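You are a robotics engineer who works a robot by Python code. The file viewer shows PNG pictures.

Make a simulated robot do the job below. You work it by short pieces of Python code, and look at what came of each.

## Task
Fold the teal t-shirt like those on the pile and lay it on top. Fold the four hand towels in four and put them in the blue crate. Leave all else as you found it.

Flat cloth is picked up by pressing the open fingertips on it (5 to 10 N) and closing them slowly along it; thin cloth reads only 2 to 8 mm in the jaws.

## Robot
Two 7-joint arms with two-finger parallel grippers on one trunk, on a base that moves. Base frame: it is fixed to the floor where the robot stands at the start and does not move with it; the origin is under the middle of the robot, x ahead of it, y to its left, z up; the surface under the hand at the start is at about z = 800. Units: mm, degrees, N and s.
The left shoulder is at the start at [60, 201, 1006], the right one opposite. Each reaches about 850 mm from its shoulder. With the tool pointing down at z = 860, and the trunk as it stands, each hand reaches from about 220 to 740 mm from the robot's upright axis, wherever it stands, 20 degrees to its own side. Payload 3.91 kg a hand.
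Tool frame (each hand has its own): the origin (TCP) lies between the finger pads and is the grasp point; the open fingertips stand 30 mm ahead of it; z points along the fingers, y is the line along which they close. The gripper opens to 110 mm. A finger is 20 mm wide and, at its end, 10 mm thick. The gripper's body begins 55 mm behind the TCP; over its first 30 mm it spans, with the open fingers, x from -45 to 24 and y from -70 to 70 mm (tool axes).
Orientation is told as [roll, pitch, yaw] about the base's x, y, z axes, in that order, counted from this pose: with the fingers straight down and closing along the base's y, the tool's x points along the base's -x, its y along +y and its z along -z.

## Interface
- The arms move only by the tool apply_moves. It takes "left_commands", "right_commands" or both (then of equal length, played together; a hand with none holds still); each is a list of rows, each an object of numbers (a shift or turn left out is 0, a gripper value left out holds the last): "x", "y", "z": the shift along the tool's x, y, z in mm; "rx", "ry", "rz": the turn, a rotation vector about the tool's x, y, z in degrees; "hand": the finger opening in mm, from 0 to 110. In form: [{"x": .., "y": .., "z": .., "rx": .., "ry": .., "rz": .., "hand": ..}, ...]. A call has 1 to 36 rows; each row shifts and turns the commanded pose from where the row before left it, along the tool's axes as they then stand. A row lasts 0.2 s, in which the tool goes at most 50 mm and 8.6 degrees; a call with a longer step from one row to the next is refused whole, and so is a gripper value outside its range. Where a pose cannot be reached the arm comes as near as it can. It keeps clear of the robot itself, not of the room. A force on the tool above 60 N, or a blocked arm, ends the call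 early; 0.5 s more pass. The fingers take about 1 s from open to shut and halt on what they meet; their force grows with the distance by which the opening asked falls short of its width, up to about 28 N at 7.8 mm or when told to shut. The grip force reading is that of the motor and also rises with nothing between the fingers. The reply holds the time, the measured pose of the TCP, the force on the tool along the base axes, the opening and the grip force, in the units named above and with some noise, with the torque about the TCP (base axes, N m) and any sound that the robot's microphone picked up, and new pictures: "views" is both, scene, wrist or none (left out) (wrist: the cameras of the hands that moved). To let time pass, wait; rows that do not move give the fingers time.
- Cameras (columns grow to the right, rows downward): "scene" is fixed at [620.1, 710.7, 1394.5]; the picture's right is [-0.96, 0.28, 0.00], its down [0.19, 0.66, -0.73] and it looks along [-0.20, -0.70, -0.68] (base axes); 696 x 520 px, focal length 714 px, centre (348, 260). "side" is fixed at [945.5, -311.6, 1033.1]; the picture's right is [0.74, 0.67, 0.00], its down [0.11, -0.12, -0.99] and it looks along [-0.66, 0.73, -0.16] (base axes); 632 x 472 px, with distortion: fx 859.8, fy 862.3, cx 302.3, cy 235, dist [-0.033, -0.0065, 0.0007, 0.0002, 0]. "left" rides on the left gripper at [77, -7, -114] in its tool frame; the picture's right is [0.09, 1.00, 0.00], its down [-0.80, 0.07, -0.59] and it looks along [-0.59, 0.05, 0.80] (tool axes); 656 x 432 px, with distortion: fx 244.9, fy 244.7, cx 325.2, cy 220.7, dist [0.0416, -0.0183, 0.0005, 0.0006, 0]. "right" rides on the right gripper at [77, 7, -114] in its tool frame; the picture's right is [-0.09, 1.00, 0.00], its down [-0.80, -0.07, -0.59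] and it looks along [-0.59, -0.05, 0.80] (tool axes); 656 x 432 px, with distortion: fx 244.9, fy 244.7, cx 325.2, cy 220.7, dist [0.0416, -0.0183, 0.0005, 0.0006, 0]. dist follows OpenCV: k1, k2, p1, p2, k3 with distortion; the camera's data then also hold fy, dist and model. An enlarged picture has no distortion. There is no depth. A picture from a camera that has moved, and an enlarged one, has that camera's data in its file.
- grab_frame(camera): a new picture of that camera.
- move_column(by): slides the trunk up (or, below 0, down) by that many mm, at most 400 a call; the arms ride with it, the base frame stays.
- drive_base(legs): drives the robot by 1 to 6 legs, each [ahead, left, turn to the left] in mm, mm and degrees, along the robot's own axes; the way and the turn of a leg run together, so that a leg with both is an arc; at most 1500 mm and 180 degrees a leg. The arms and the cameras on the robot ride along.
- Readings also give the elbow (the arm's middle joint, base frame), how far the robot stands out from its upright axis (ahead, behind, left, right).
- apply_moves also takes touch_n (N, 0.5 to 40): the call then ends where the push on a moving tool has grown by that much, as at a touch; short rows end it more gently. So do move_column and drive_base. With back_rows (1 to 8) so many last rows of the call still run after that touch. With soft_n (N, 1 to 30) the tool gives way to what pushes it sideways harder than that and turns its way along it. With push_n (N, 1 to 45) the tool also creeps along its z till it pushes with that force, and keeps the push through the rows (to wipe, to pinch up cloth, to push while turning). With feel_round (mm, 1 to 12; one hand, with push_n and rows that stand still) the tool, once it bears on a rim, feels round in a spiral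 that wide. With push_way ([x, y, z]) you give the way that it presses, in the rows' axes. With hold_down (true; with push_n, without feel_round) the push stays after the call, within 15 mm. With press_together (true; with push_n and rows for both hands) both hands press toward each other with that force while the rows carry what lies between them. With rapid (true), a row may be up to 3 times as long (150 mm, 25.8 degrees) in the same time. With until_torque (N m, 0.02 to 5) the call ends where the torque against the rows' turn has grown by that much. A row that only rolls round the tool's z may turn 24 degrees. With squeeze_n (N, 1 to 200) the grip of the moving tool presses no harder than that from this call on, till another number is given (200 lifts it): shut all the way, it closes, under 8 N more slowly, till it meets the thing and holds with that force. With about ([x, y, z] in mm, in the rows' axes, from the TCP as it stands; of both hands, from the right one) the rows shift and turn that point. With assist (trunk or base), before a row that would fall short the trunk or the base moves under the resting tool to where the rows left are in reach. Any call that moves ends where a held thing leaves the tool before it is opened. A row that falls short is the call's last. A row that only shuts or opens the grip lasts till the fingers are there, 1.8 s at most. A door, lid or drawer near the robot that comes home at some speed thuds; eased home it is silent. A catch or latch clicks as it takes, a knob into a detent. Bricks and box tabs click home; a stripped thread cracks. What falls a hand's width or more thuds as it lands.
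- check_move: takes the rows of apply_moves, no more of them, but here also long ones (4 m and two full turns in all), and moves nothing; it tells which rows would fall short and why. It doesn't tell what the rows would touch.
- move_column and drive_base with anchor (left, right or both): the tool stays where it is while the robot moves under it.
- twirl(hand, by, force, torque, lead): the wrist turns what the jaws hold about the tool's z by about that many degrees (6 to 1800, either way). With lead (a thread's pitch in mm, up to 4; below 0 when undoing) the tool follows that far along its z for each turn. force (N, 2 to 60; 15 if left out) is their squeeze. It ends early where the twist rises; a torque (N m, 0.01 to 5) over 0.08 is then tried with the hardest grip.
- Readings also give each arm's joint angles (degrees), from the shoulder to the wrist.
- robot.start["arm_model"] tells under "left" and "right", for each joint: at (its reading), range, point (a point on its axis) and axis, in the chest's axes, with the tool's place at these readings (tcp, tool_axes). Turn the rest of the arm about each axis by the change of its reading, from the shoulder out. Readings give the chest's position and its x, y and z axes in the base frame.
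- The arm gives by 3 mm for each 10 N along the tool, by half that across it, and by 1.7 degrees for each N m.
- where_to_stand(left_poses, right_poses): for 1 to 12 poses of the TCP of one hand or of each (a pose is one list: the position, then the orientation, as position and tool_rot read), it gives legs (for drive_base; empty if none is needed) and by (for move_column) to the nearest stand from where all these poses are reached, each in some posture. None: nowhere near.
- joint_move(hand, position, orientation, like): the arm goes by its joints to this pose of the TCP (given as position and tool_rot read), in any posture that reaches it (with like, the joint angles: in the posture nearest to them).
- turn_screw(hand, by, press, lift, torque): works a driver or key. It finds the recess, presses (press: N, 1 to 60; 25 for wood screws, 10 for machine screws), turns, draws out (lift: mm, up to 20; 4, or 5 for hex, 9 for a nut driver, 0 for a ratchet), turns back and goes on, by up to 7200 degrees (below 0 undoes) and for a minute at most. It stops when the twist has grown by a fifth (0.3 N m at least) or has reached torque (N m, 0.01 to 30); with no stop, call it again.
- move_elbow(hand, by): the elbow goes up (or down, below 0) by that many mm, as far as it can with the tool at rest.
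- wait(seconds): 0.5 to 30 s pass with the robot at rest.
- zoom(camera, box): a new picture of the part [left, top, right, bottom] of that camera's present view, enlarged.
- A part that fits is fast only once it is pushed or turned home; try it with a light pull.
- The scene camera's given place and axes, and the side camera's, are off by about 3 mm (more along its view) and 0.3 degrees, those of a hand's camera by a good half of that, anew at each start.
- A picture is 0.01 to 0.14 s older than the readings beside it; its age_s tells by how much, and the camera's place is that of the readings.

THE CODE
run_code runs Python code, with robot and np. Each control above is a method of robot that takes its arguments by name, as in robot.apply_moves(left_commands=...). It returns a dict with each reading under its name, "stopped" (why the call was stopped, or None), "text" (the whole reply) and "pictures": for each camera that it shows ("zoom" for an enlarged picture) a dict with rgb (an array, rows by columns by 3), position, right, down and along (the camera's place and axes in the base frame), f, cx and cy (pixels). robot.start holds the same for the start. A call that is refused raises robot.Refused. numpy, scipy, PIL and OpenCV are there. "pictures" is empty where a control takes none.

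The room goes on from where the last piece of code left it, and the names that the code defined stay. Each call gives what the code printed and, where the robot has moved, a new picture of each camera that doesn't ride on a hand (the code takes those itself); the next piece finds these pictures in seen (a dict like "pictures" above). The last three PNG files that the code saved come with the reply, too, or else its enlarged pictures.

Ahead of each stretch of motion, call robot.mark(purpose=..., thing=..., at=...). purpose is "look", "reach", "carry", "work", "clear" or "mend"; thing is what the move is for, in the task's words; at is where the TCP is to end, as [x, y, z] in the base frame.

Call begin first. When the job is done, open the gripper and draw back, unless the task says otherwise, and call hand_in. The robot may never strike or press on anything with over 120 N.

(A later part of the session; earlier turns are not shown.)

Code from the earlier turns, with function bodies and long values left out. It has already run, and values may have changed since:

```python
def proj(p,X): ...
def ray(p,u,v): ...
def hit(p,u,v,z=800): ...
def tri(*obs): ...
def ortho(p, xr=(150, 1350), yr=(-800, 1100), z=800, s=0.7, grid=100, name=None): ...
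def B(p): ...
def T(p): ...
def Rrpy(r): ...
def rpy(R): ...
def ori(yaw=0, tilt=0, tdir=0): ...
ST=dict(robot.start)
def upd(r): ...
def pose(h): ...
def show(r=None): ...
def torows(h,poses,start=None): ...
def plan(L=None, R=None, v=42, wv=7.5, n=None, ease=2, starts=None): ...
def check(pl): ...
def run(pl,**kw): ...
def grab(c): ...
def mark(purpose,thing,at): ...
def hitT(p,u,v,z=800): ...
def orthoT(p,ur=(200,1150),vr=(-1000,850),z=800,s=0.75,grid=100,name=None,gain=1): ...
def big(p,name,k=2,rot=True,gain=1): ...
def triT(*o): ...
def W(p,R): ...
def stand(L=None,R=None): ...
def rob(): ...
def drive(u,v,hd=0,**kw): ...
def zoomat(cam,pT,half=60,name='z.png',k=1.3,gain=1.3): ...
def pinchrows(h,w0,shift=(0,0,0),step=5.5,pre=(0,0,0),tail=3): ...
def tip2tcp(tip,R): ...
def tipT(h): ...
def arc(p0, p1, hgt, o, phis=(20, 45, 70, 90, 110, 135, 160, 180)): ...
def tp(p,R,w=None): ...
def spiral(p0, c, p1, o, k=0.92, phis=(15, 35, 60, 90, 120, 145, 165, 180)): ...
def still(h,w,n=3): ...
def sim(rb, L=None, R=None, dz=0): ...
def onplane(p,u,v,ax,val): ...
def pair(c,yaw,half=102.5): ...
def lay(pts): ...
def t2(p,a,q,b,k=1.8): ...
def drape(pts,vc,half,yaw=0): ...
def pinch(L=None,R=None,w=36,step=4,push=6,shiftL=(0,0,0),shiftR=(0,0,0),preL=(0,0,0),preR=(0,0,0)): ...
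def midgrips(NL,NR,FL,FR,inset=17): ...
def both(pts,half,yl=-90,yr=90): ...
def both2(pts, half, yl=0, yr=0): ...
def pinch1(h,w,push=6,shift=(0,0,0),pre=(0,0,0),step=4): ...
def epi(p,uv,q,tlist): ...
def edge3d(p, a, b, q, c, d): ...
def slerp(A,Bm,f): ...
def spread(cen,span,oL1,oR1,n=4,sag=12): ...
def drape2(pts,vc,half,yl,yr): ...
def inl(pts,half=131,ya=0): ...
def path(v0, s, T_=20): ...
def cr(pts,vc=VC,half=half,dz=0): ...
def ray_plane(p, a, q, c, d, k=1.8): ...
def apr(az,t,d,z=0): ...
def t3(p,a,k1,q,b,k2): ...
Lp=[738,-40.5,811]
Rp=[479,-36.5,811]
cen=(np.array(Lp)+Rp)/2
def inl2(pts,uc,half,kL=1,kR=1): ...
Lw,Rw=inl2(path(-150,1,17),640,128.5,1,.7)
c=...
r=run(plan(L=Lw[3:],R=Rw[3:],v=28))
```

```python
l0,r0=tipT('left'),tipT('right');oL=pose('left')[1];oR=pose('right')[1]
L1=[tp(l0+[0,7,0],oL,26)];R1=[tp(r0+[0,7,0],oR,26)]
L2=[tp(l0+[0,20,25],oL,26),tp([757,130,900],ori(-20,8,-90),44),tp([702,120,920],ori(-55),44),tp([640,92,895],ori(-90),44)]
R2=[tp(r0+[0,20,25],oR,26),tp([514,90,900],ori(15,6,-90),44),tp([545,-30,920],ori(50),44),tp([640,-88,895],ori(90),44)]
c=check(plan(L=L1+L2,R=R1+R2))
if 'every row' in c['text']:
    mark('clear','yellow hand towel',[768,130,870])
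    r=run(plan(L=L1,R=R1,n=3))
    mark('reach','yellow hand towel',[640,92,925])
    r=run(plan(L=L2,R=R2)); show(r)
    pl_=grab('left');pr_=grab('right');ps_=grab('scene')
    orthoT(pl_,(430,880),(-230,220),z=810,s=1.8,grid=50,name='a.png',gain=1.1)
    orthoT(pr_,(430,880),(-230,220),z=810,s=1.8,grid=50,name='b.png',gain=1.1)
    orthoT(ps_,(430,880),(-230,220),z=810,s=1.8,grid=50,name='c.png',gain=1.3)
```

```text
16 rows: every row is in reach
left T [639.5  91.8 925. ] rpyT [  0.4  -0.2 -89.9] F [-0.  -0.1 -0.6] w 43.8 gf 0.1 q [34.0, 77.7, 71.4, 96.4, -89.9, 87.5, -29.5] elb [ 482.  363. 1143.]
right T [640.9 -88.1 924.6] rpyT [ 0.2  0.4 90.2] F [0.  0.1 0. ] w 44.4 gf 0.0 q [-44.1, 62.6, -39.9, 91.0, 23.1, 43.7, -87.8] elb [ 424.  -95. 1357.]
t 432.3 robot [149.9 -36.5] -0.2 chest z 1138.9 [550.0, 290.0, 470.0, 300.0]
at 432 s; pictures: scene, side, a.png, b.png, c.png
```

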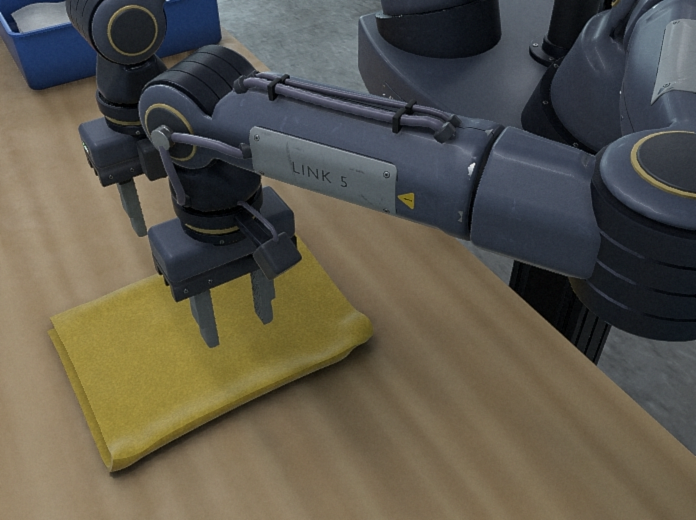

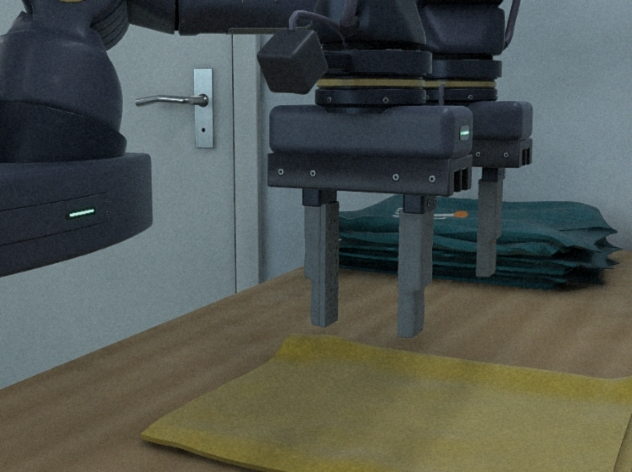

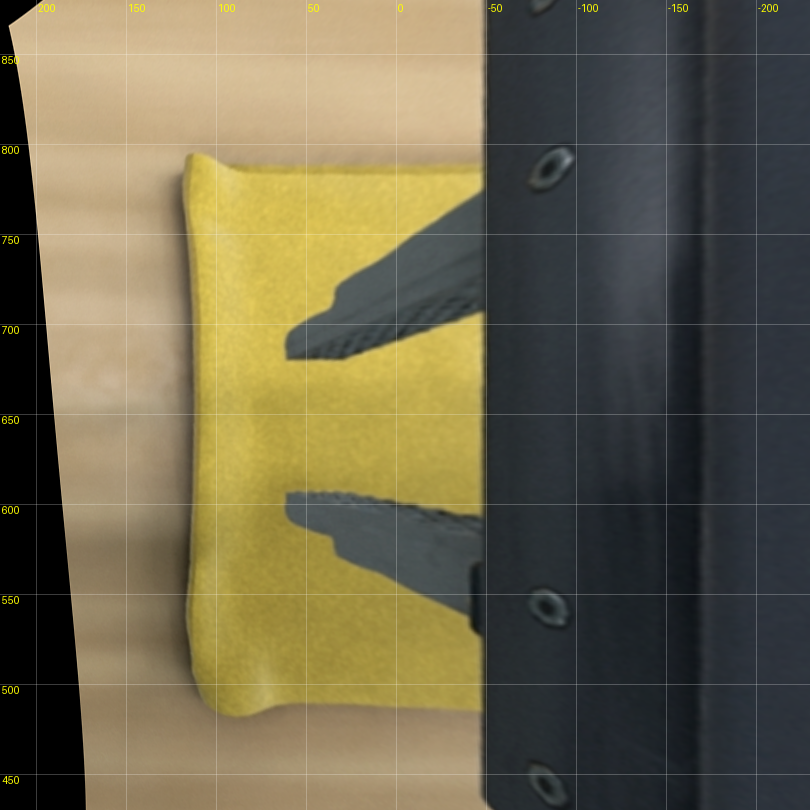

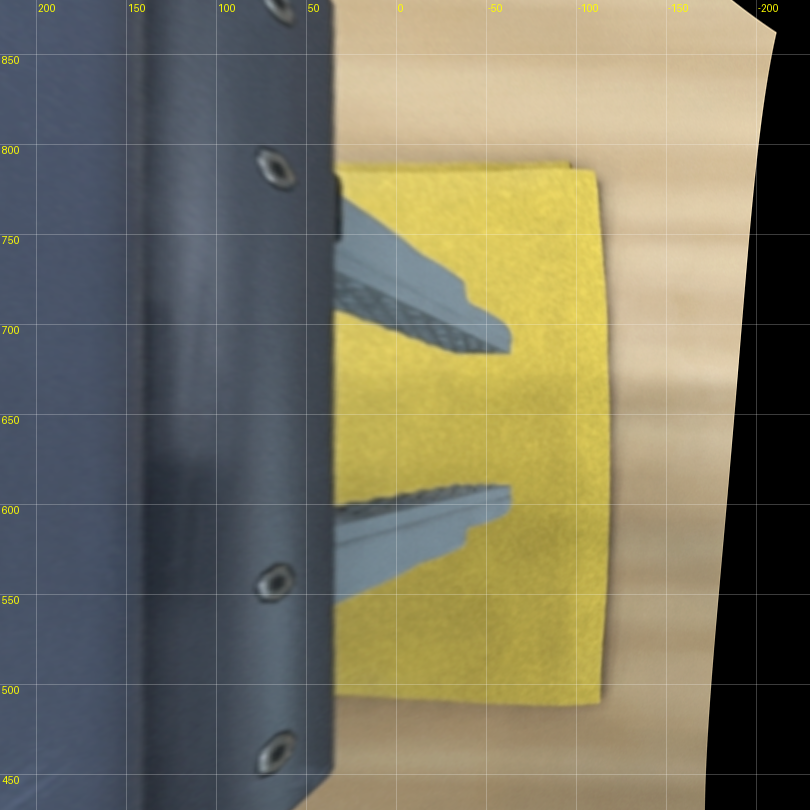

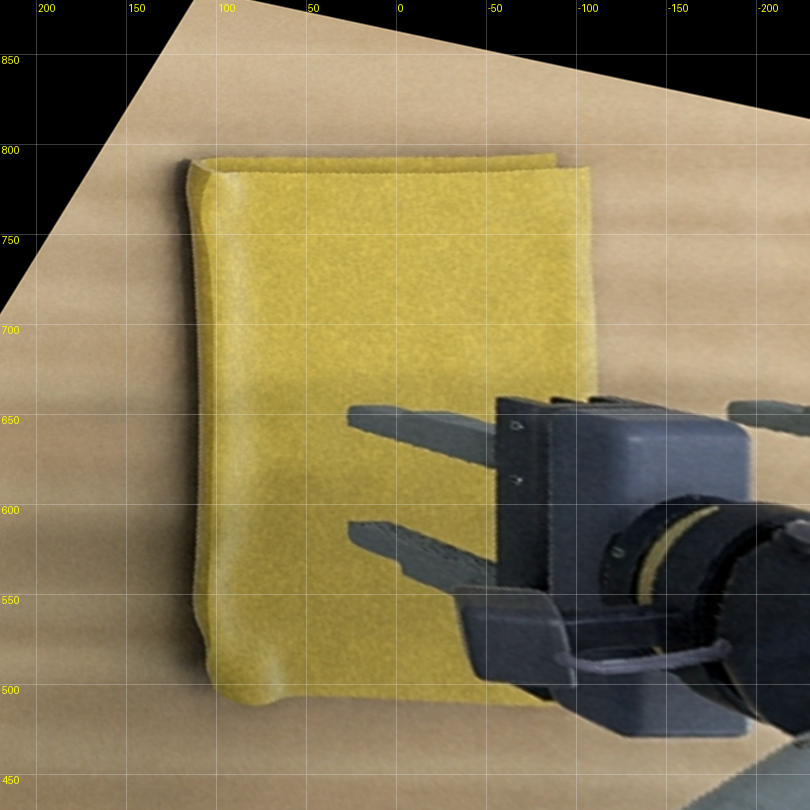

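```python
half=87.5
Lq,Rq=both([([645,3.5,817],0,0)],half)
up=[([643,0,900],0,0),([638,-50,1030],0,3),([635,-112,1100],0,8)]
Lu,Ru=both(up,half)
far=[(585,1095,14),(580,1040,24),(605,983,26),(655,983,24),(640,968,22),(603,954,22),(562,918,22),(527,868,22)]
# as if already at the crate: shift by the drive
du,dv=150-100,-36.5+682
Lc,Rc=both([([u+du,-758+dv,z],0,t) for u,z,t in far],half)
c=check(plan(L=Lq+Lu+Lc,R=Rq+Ru+Rc))
if 'every row' in c['text']:
    mark('reach','yellow hand towel',[645,91,847])
    r=run(plan(L=Lq,R=Rq,v=30))
    mark('work','yellow hand towel',[645,91,838])
    r=pinch(True,True,w=44,push=7,preL=(0,0,-4),preR=(0,0,-4))
```

```text
21 rows: every row is in reach
left T [645.4  90.9 838.2] rpyT [ -0.2   0.1 -90.3] F [-0.2 -0.4  6.2] w 6.6 gf 8.1 q [34.4, 85.4, 62.8, 91.8, -97.2, 79.9, -31.3] elb [ 486.  353. 1100.]
right T [645.1 -82.9 837.4] rpyT [-0.5 -0.5 90. ] F [0.7 0.3 7. ] w 10.1 gf 27.9 q [-36.9, 72.5, -33.5, 87.8, 25.3, 33.5, -89.0] elb [ 467.  -91. 1302.]
t 442.5 robot [149.9 -36.5] -0.2 chest z 1139.7 [550.0, 290.0, 460.0, 300.0]
at 442 s; pictures: scene, side
```

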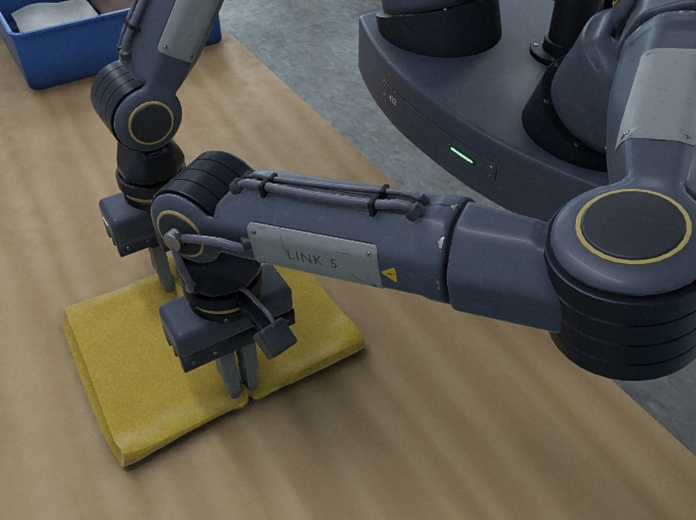

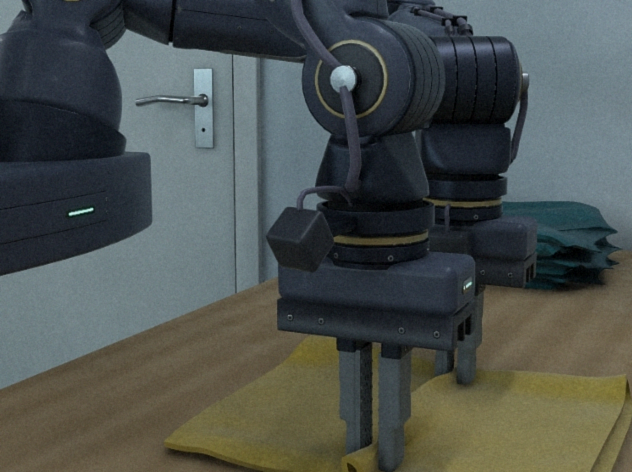

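```python
r=run({'left':[dict(hand=0.),dict(x=0.)]},squeeze_n=27); show(r)
zl=zoomat('left',tipT('left'),half=60,name='a.png',k=1.5,gain=1.2)
zr=zoomat('right',tipT('right'),half=60,name='b.png',k=1.5,gain=1.2)
zs=zoomat('scene',tipT('left'),half=45,name='c.png',k=1.3,gain=1.5)
```

```text
left T [645.4  90.9 838.1] rpyT [ -0.2   0.1 -90.3] F [ 0.  -0.2  6.5] w 6.6 gf 7.8 q [34.4, 85.4, 62.8, 91.8, -97.2, 79.9, -31.3] elb [ 486.  353. 1100.]
right T [645.1 -82.9 837.4] rpyT [-0.5 -0.5 90. ] F [0.6 0.3 6.6] w 10.1 gf 27.2 q [-36.9, 72.5, -33.5, 87.8, 25.3, 33.5, -89.0] elb [ 467.  -91. 1302.]
t 442.9 robot [149.9 -36.5] -0.2 chest z 1139.6 [550.0, 290.0, 460.0, 300.0]
at 443 s; pictures: scene, side, a.png, b.png, c.png
```

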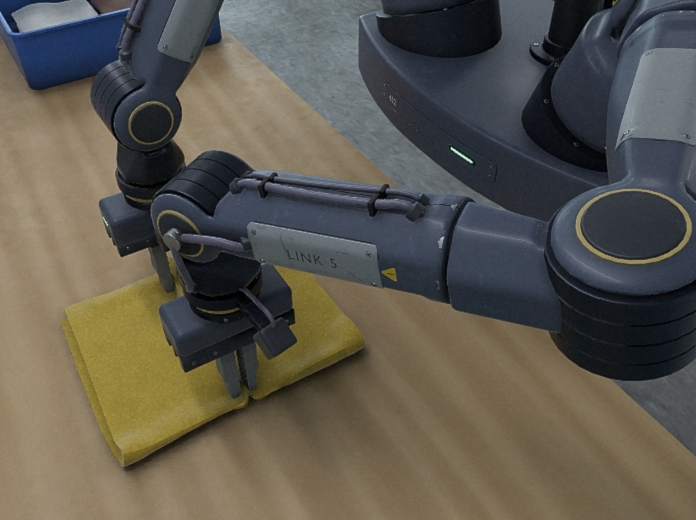

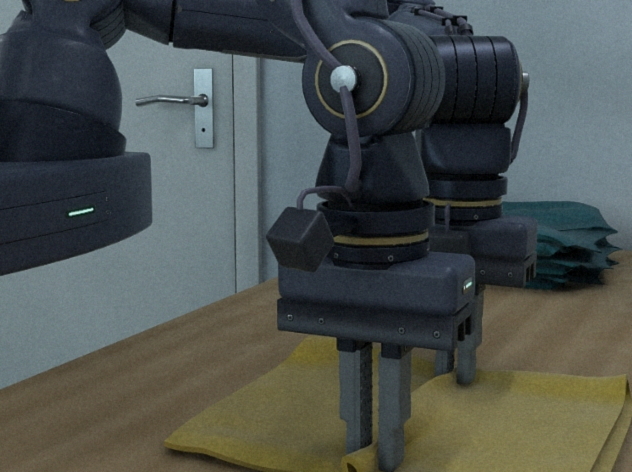

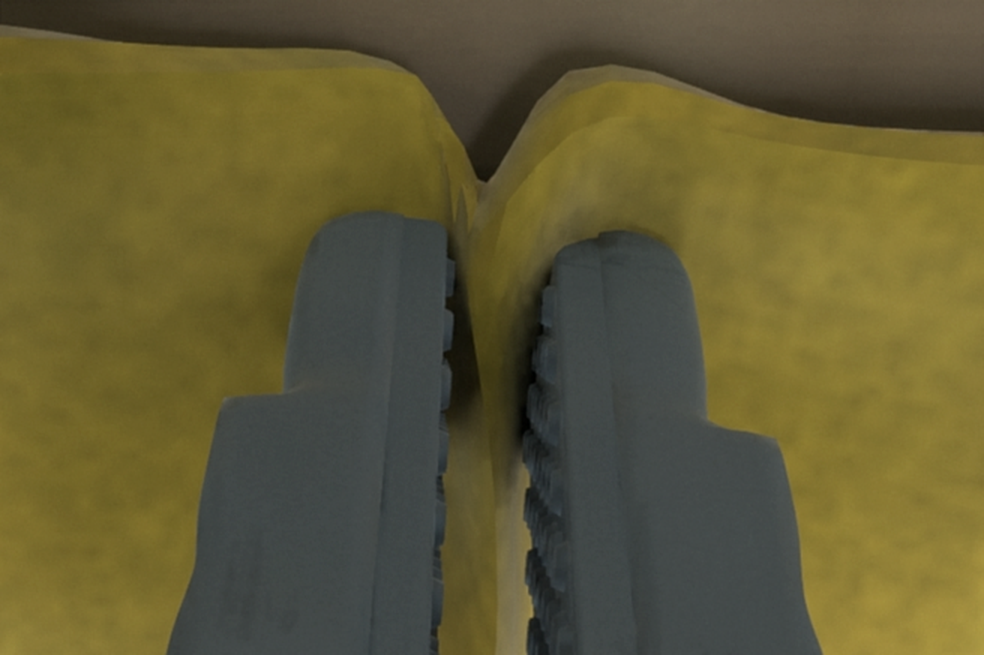

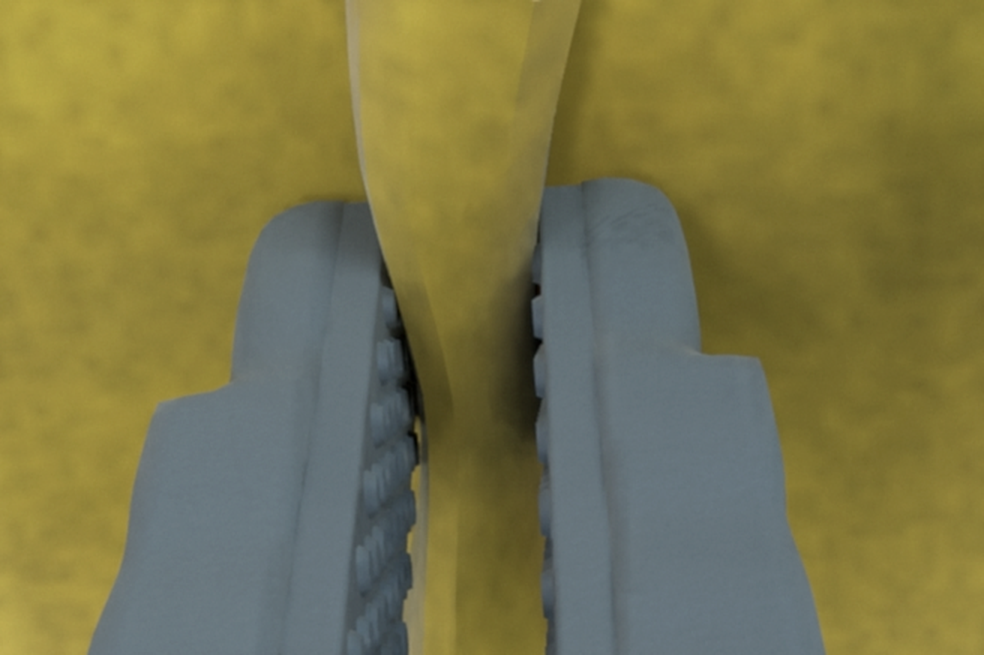

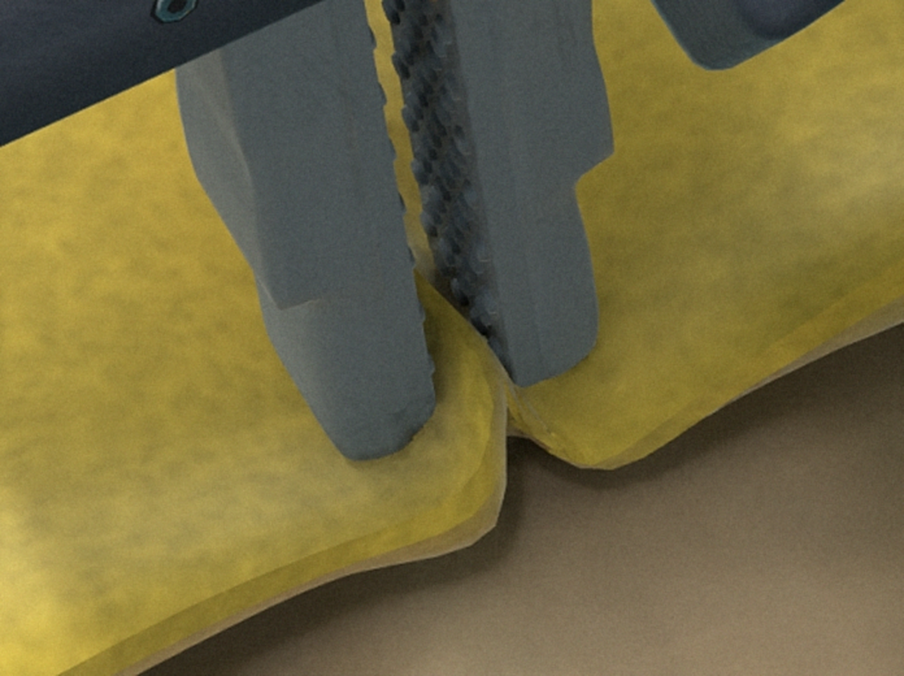

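```python
Lu,Ru=both([([645,3,900],0,0),([643,-10,975],0,0)],half-1)
mark('work','yellow hand towel',[643,77,1005])
r=run(plan(L=Lu,R=Ru,v=24),squeeze_n=200); show(r)
zl=zoomat('left',tipT('left'),half=70,name='a.png',k=1.5,gain=1.2)
zs=zoomat('scene',tipT('left')-[0,0,30],half=90,name='c.png',k=1.3,gain=1.5)
```

```text
left T [ 642.3   77.2 1001.9] rpyT [  0.1  -0.3 -89.7] F [-0.1 -0.3 -0.8] w 5.9 gf 6.5 q [29.3, 71.3, 76.8, 93.7, -81.6, 93.5, -29.0] elb [ 487.  349. 1188.]
right T [ 643.8  -96.5 1002.3] rpyT [ 0.6  0.2 90. ] F [-0.1  0.  -0.6] w 9.8 gf 27.3 q [-47.1, 53.7, -42.7, 89.6, 17.5, 53.6, -84.7] elb [ 395. -119. 1396.]
t 445.3 robot [149.9 -36.5] -0.2 chest z 1139.4 [550.0, 290.0, 450.0, 300.0]
at 446 s; pictures: scene, side, a.png, c.png
```

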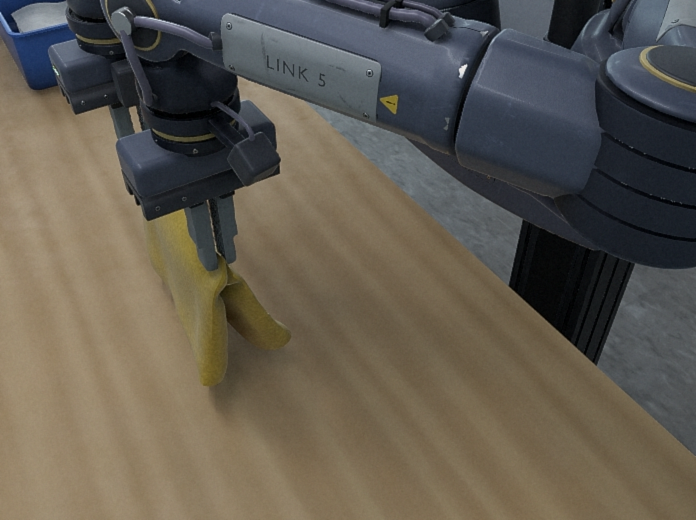

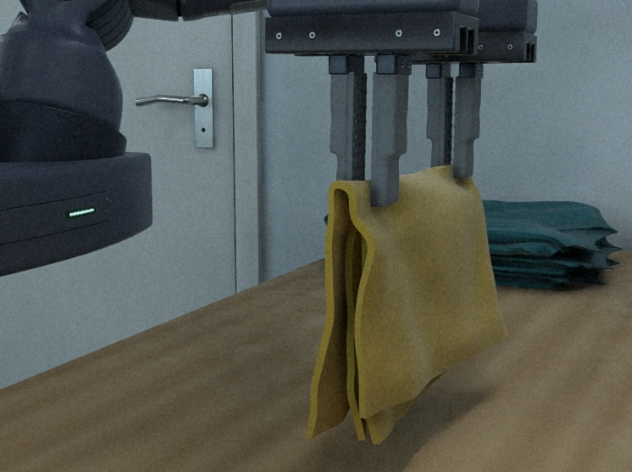

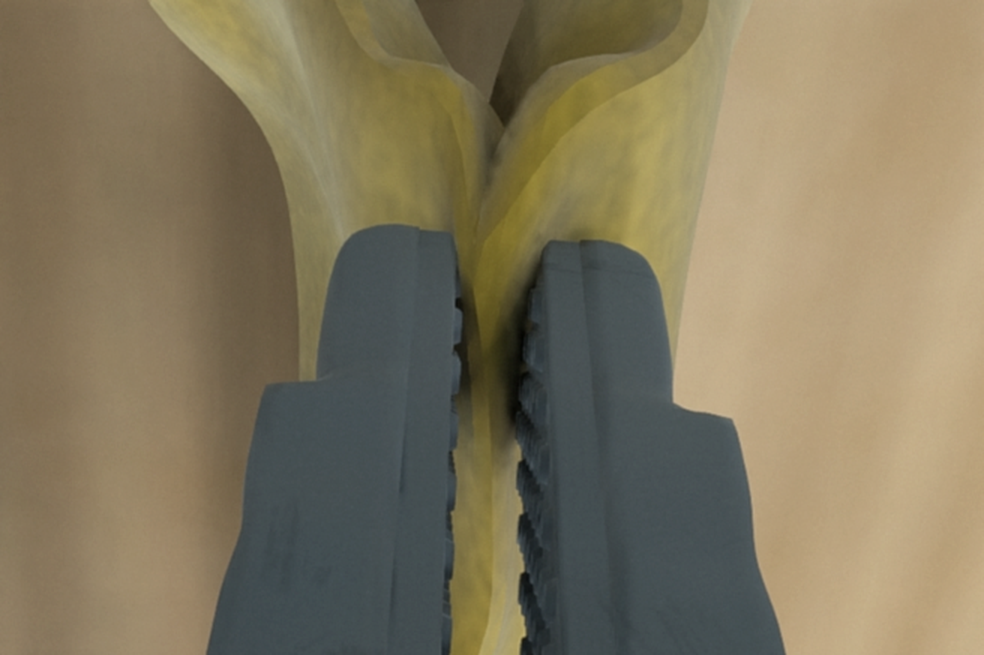

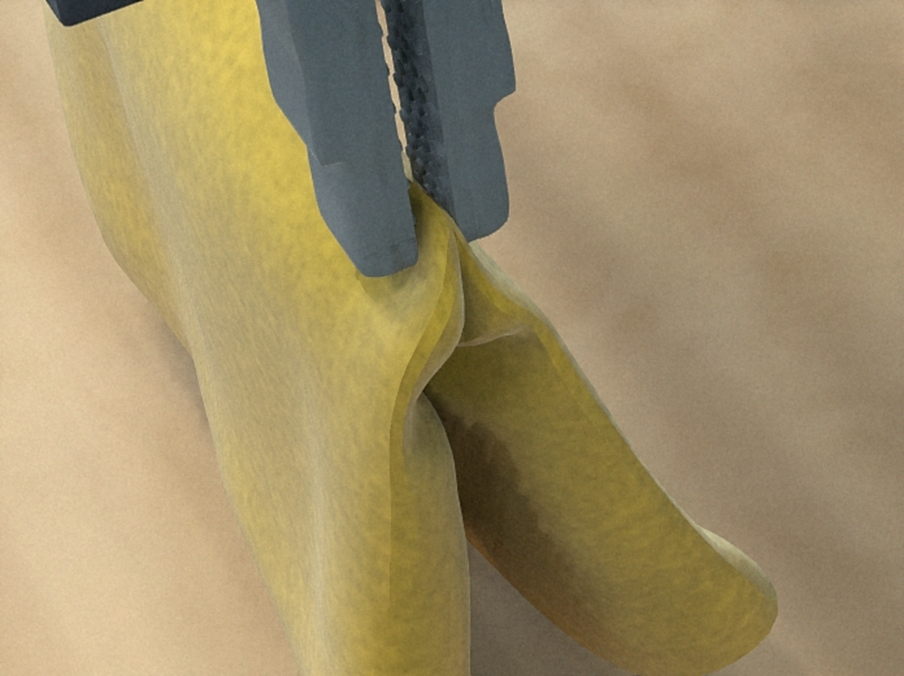

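```python
zd=zoomat('side',tipT('right')-[0,25,62],half=190,name='a.png',k=2,gain=1.7)
zr=zoomat('right',tipT('right')-[0,25,30],half=90,name='b.png',k=1.5,gain=1.2)
show()
```

```text
left T [ 642.3   77.2 1001.9] rpyT [  0.1  -0.3 -89.7] F [-0.1 -0.3 -0.8] w 5.9 gf 6.5 q [29.3, 71.3, 76.8, 93.7, -81.6, 93.5, -29.0] elb [ 487.  349. 1188.]
right T [ 643.8  -96.5 1002.3] rpyT [ 0.6  0.2 90. ] F [-0.1  0.  -0.6] w 9.8 gf 27.3 q [-47.1, 53.7, -42.7, 89.6, 17.5, 53.6, -84.7] elb [ 395. -119. 1396.]
t 445.3 robot [149.9 -36.5] -0.2 chest z 1139.4 [550.0, 290.0, 450.0, 300.0]
at 450 s; pictures: a.png, b.png
```

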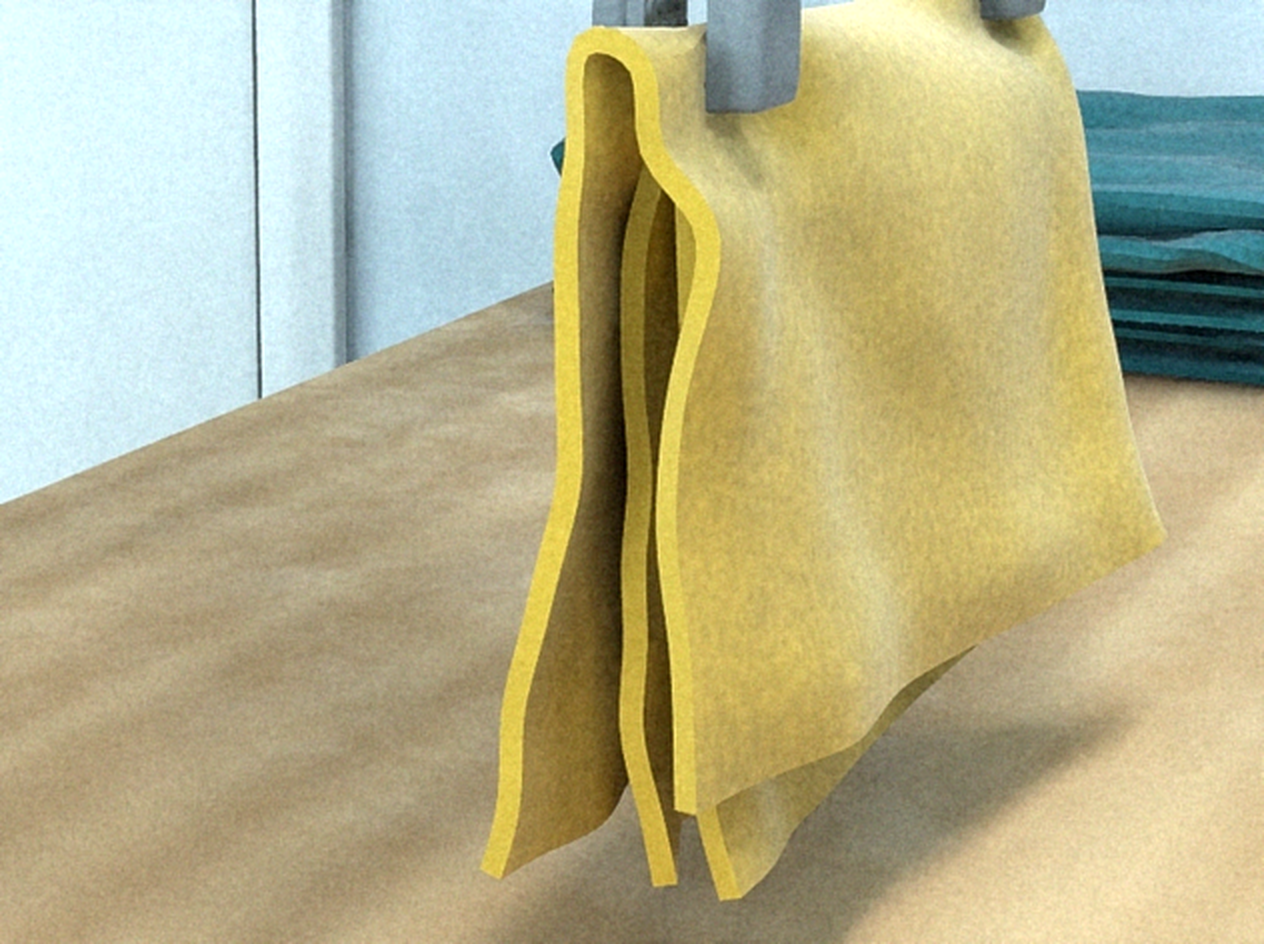

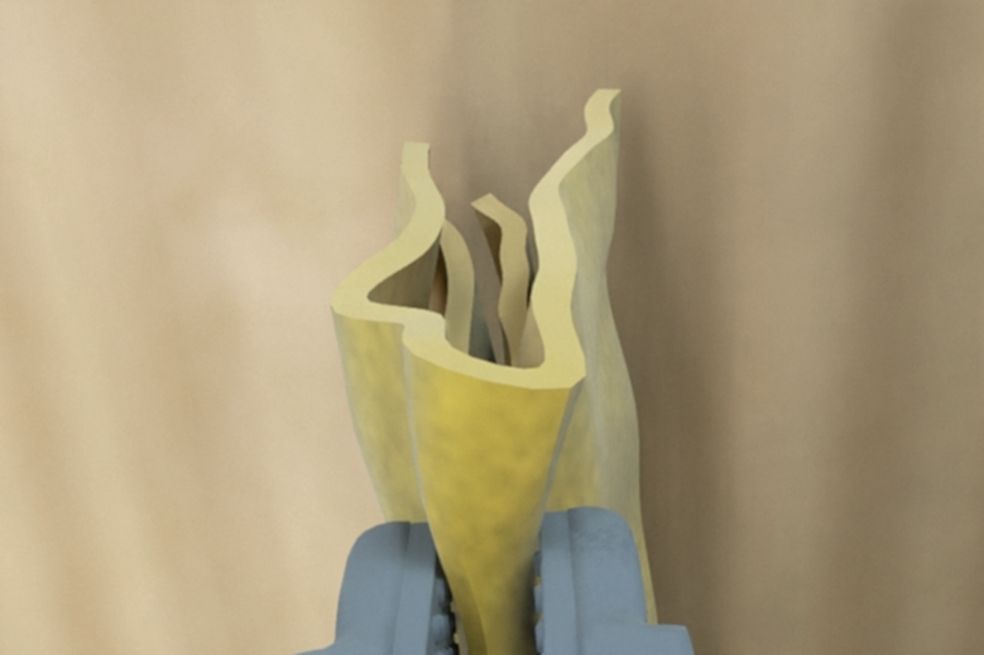

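```python
Lu,Ru=both([([640,-50,1040],0,2),([635,-112,1100],0,6)],half-1)
mark('carry','yellow hand towel',[582,-671,1130])
r=run(plan(L=Lu,R=Ru,v=32)); 
if min(ST['left_grip_width'],ST['right_grip_width'])>3:
    r=drive(100,-680,0)
show(r)
pl_=grab('left');pr_=grab('right'); big(pl_,'a.png',1.6,gain=1.2)
orthoT(pl_,(300,720),(-950,-570),z=902,s=2,grid=50,name='b.png',gain=1.3)
orthoT(pr_,(300,720),(-950,-570),z=902,s=2,grid=50,name='c.png',gain=1.3)
```

```text
left T [ 584.  -670.7 1129. ] rpyT [  6.1   0.3 -90.1] F [-0.1 -0.2 -0.8] w 4.5 gf 28.0 q [8.3, 61.2, 77.0, 84.0, -72.5, 98.6, -21.3] elb [ 453. -384. 1277.]
right T [ 583.1 -842.6 1128.8] rpyT [-6.3  0.1 89.9] F [ 0.4 -0.  -0.5] w 9.8 gf 27.2 q [-53.2, 32.8, -55.0, 93.9, 6.7, 60.6, -89.7] elb [ 271. -843. 1456.]
t 457.1 robot [  97.6 -681.5] 0.2 chest z 1138.5 [530.0, 290.0, 360.0, 300.0]
at 457 s; pictures: scene, side, a.png, b.png, c.png
```

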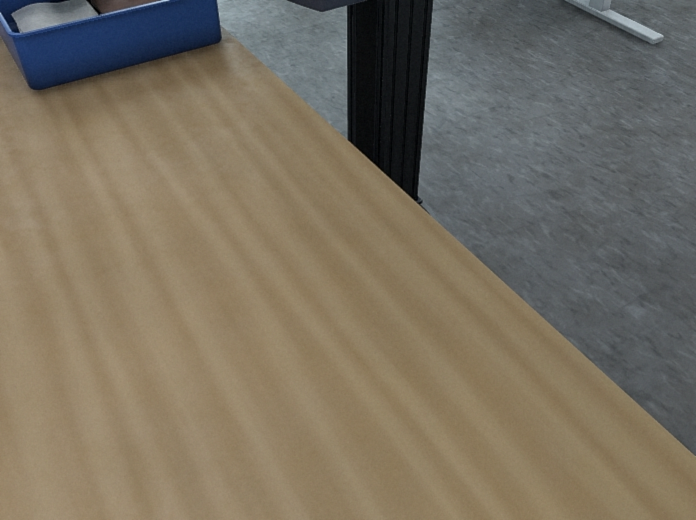

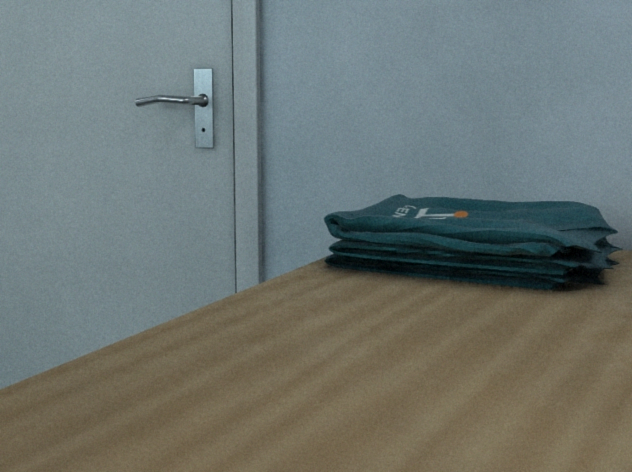

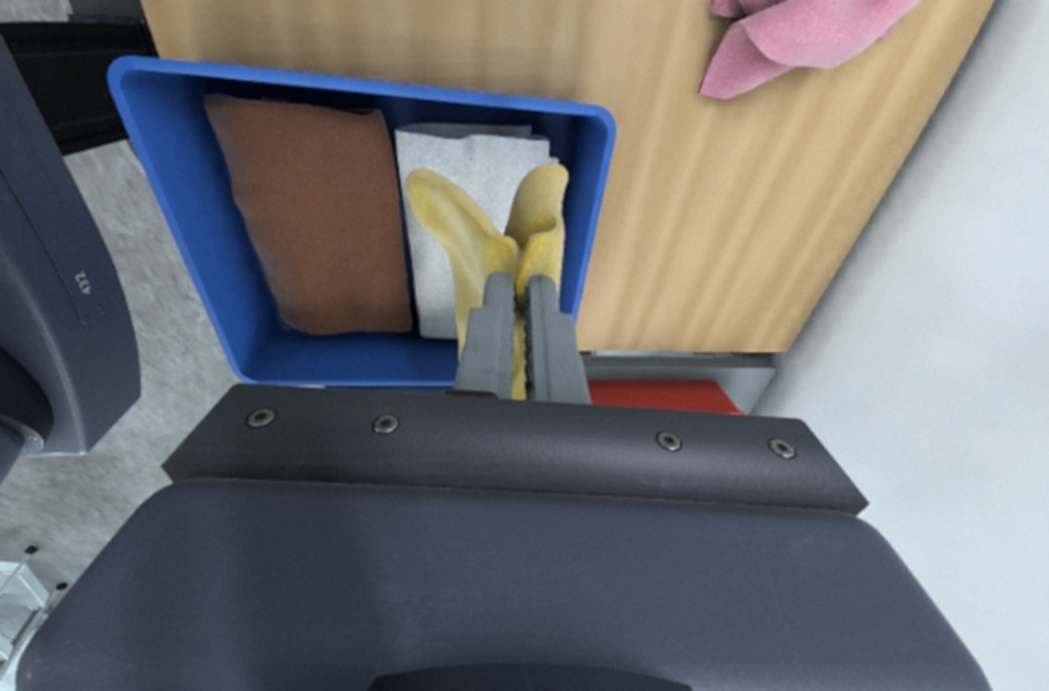

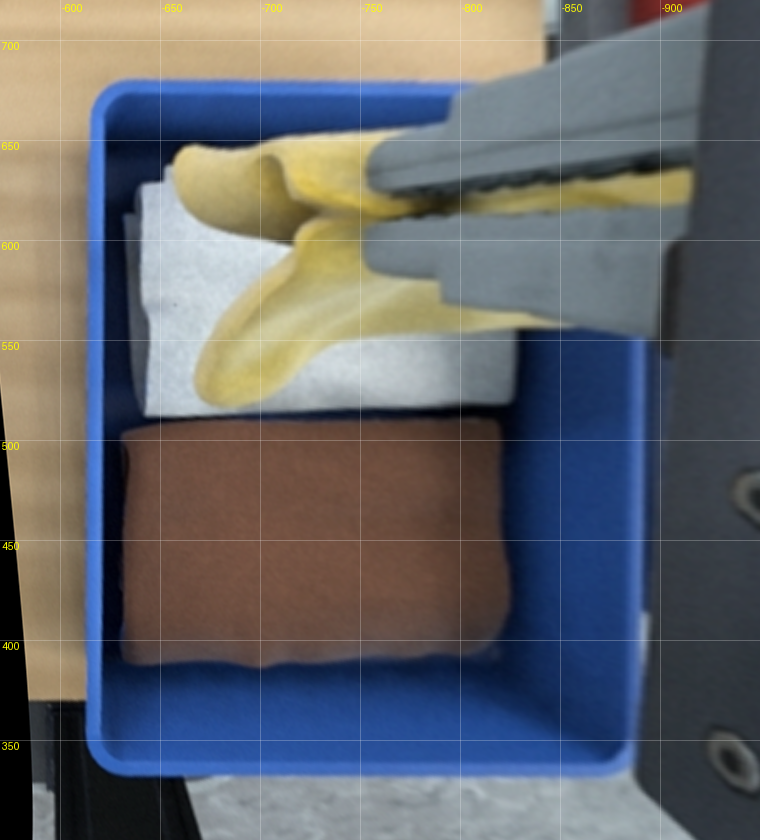

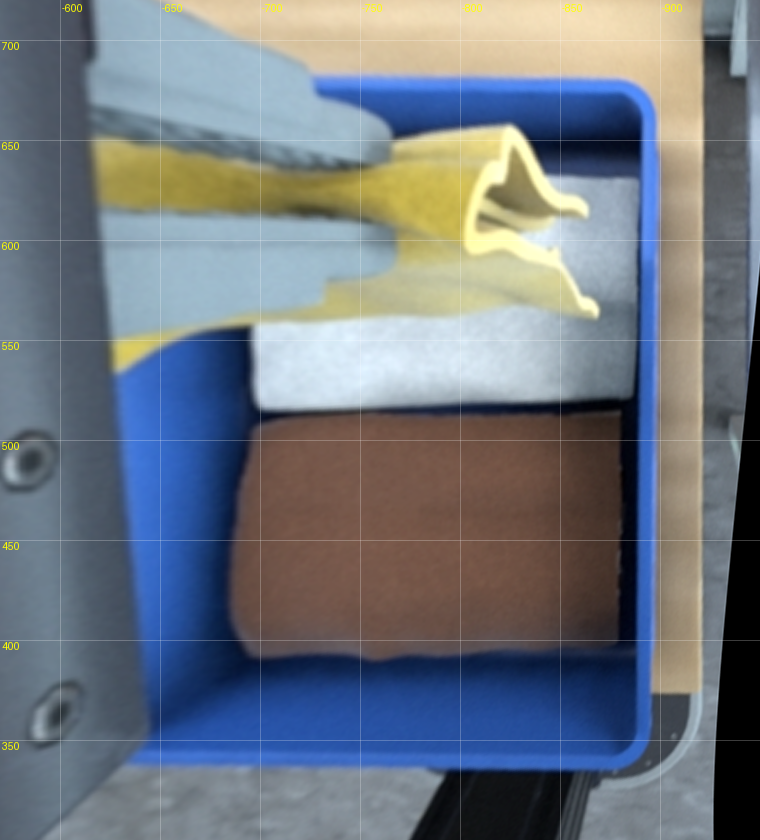

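```python
half=86.5
far1=[(575,1060,22),(580,1010,30),(615,988,33),(662,986,33)]
far2=[(650,972,30),(610,957,27),(565,920,24),(528,868,22)]
La,Ra=cr(far1,vc=-757,half=half);Lb,Rb=cr(far2,vc=-757,half=half)
c=check(plan(L=La+Lb,R=Ra+Rb,v=24))
if 'every row' in c['text']:
    mark('carry','yellow hand towel',[646,-670,1011])
    r=run(plan(L=La,R=Ra,v=24,wv=5)); show(r)
    pl_=grab('left');pr_=grab('right'); big(pl_,'a.png',1.6,gain=1.2);big(pr_,'b.png',1.6,gain=1.2)
    orthoT(pl_,(450,720),(-900,-600),z=850,s=2.5,grid=50,name='c.png',gain=1.3)
```

```text
18 rows: every row is in reach
left T [ 645.8 -670.4 1010.8] rpyT [ 32.9  -0.1 -90.1] F [ 0.3 -0.2  0. ] w 4.5 gf 28.0 q [13.0, 67.6, 62.4, 99.8, -108.0, 75.0, -5.2] elb [ 465. -370. 1236.]
right T [ 645.6 -844.2 1010.4] rpyT [-33.   -0.1  90.1] F [ 0.2 -0.1 -0.8] w 9.4 gf 25.9 q [-37.4, 40.5, -38.8, 109.7, 5.3, 5.7, -88.4] elb [ 336. -845. 1427.]
t 461.9 robot [  97.6 -681.4] 0.2 chest z 1139.4 [570.0, 290.0, 380.0, 300.0]
at 462 s; pictures: scene, side, a.png, b.png, c.png
```

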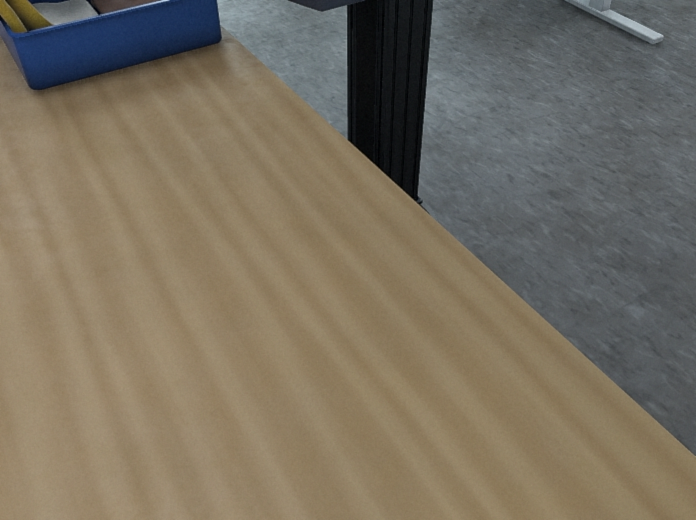

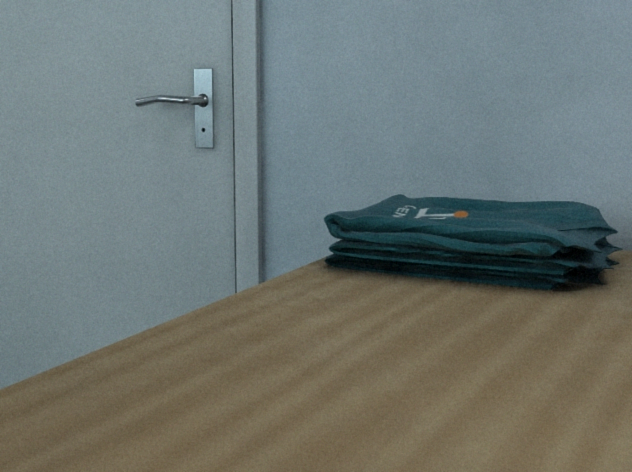

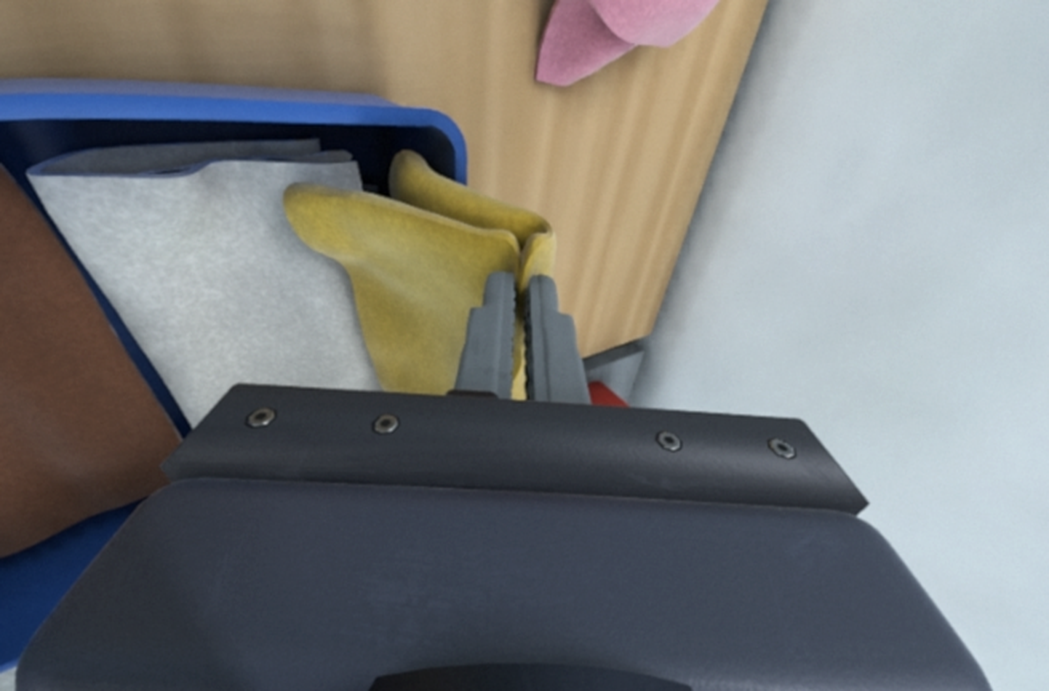

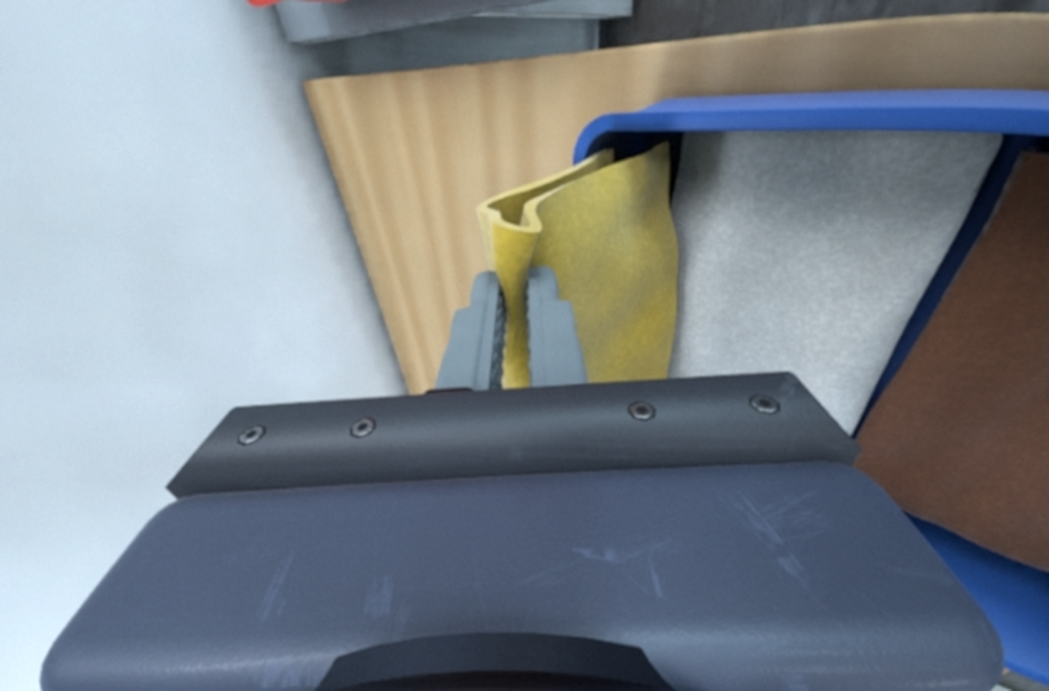

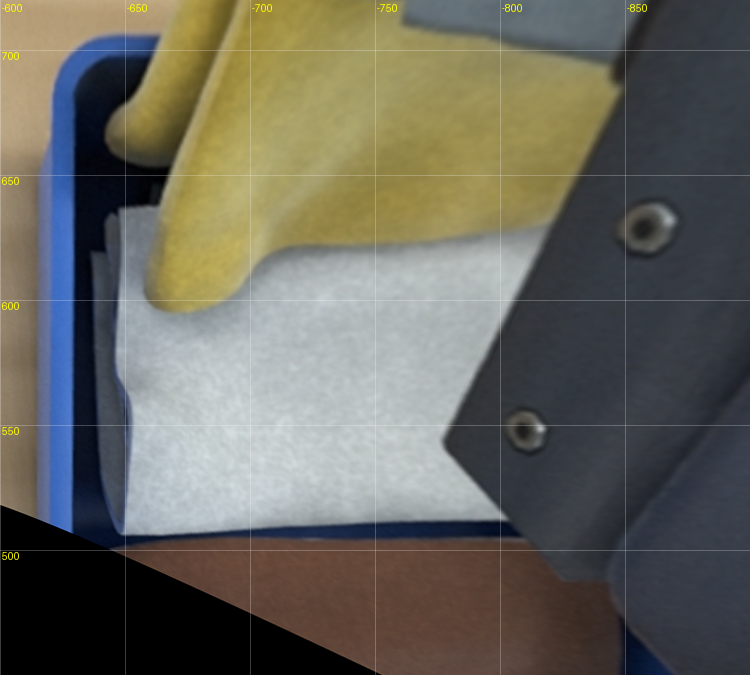

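```python
pts=[(630,994,31),(575,993,28),(535,983,25),(495,976,21),(450,956,16),(410,918,11),(382,870,8)]
Lb,Rb=cr(pts,vc=-752,half=half)
pl=plan(L=Lb,R=Rb,v=24,wv=5);c=check(pl)
if 'every row' in c['text']:
    mark('carry','yellow hand towel',[378,-665,900])
    r=run(pl); show(r)
    pl_=grab('left');pr_=grab('right'); big(pl_,'a.png',1.6,gain=1.2);big(pr_,'b.png',1.6,gain=1.2)
```

```text
16 rows: every row is in reach
left T [ 377.6 -666.4  899.7] rpyT [  8.4   0.1 -90. ] F [-0.3 -0.2  0. ] w 4.5 gf 27.8 q [10.3, 77.8, 56.7, 132.1, -100.7, 78.9, 29.4] elb [ 485. -400. 1185.]
right T [ 378.2 -838.6  900.4] rpyT [-8.   0.  89.8] F [-0.3  0.5  0.1] w 9.4 gf 26.9 q [-37.5, 43.9, -30.5, 145.4, 5.2, -8.0, -81.3] elb [ 347. -832. 1416.]
t 466.4 robot [  97.7 -681.4] 0.2 chest z 1138.2 [460.0, 290.0, 360.0, 300.0]
at 466 s; pictures: scene, side, a.png, b.png
```

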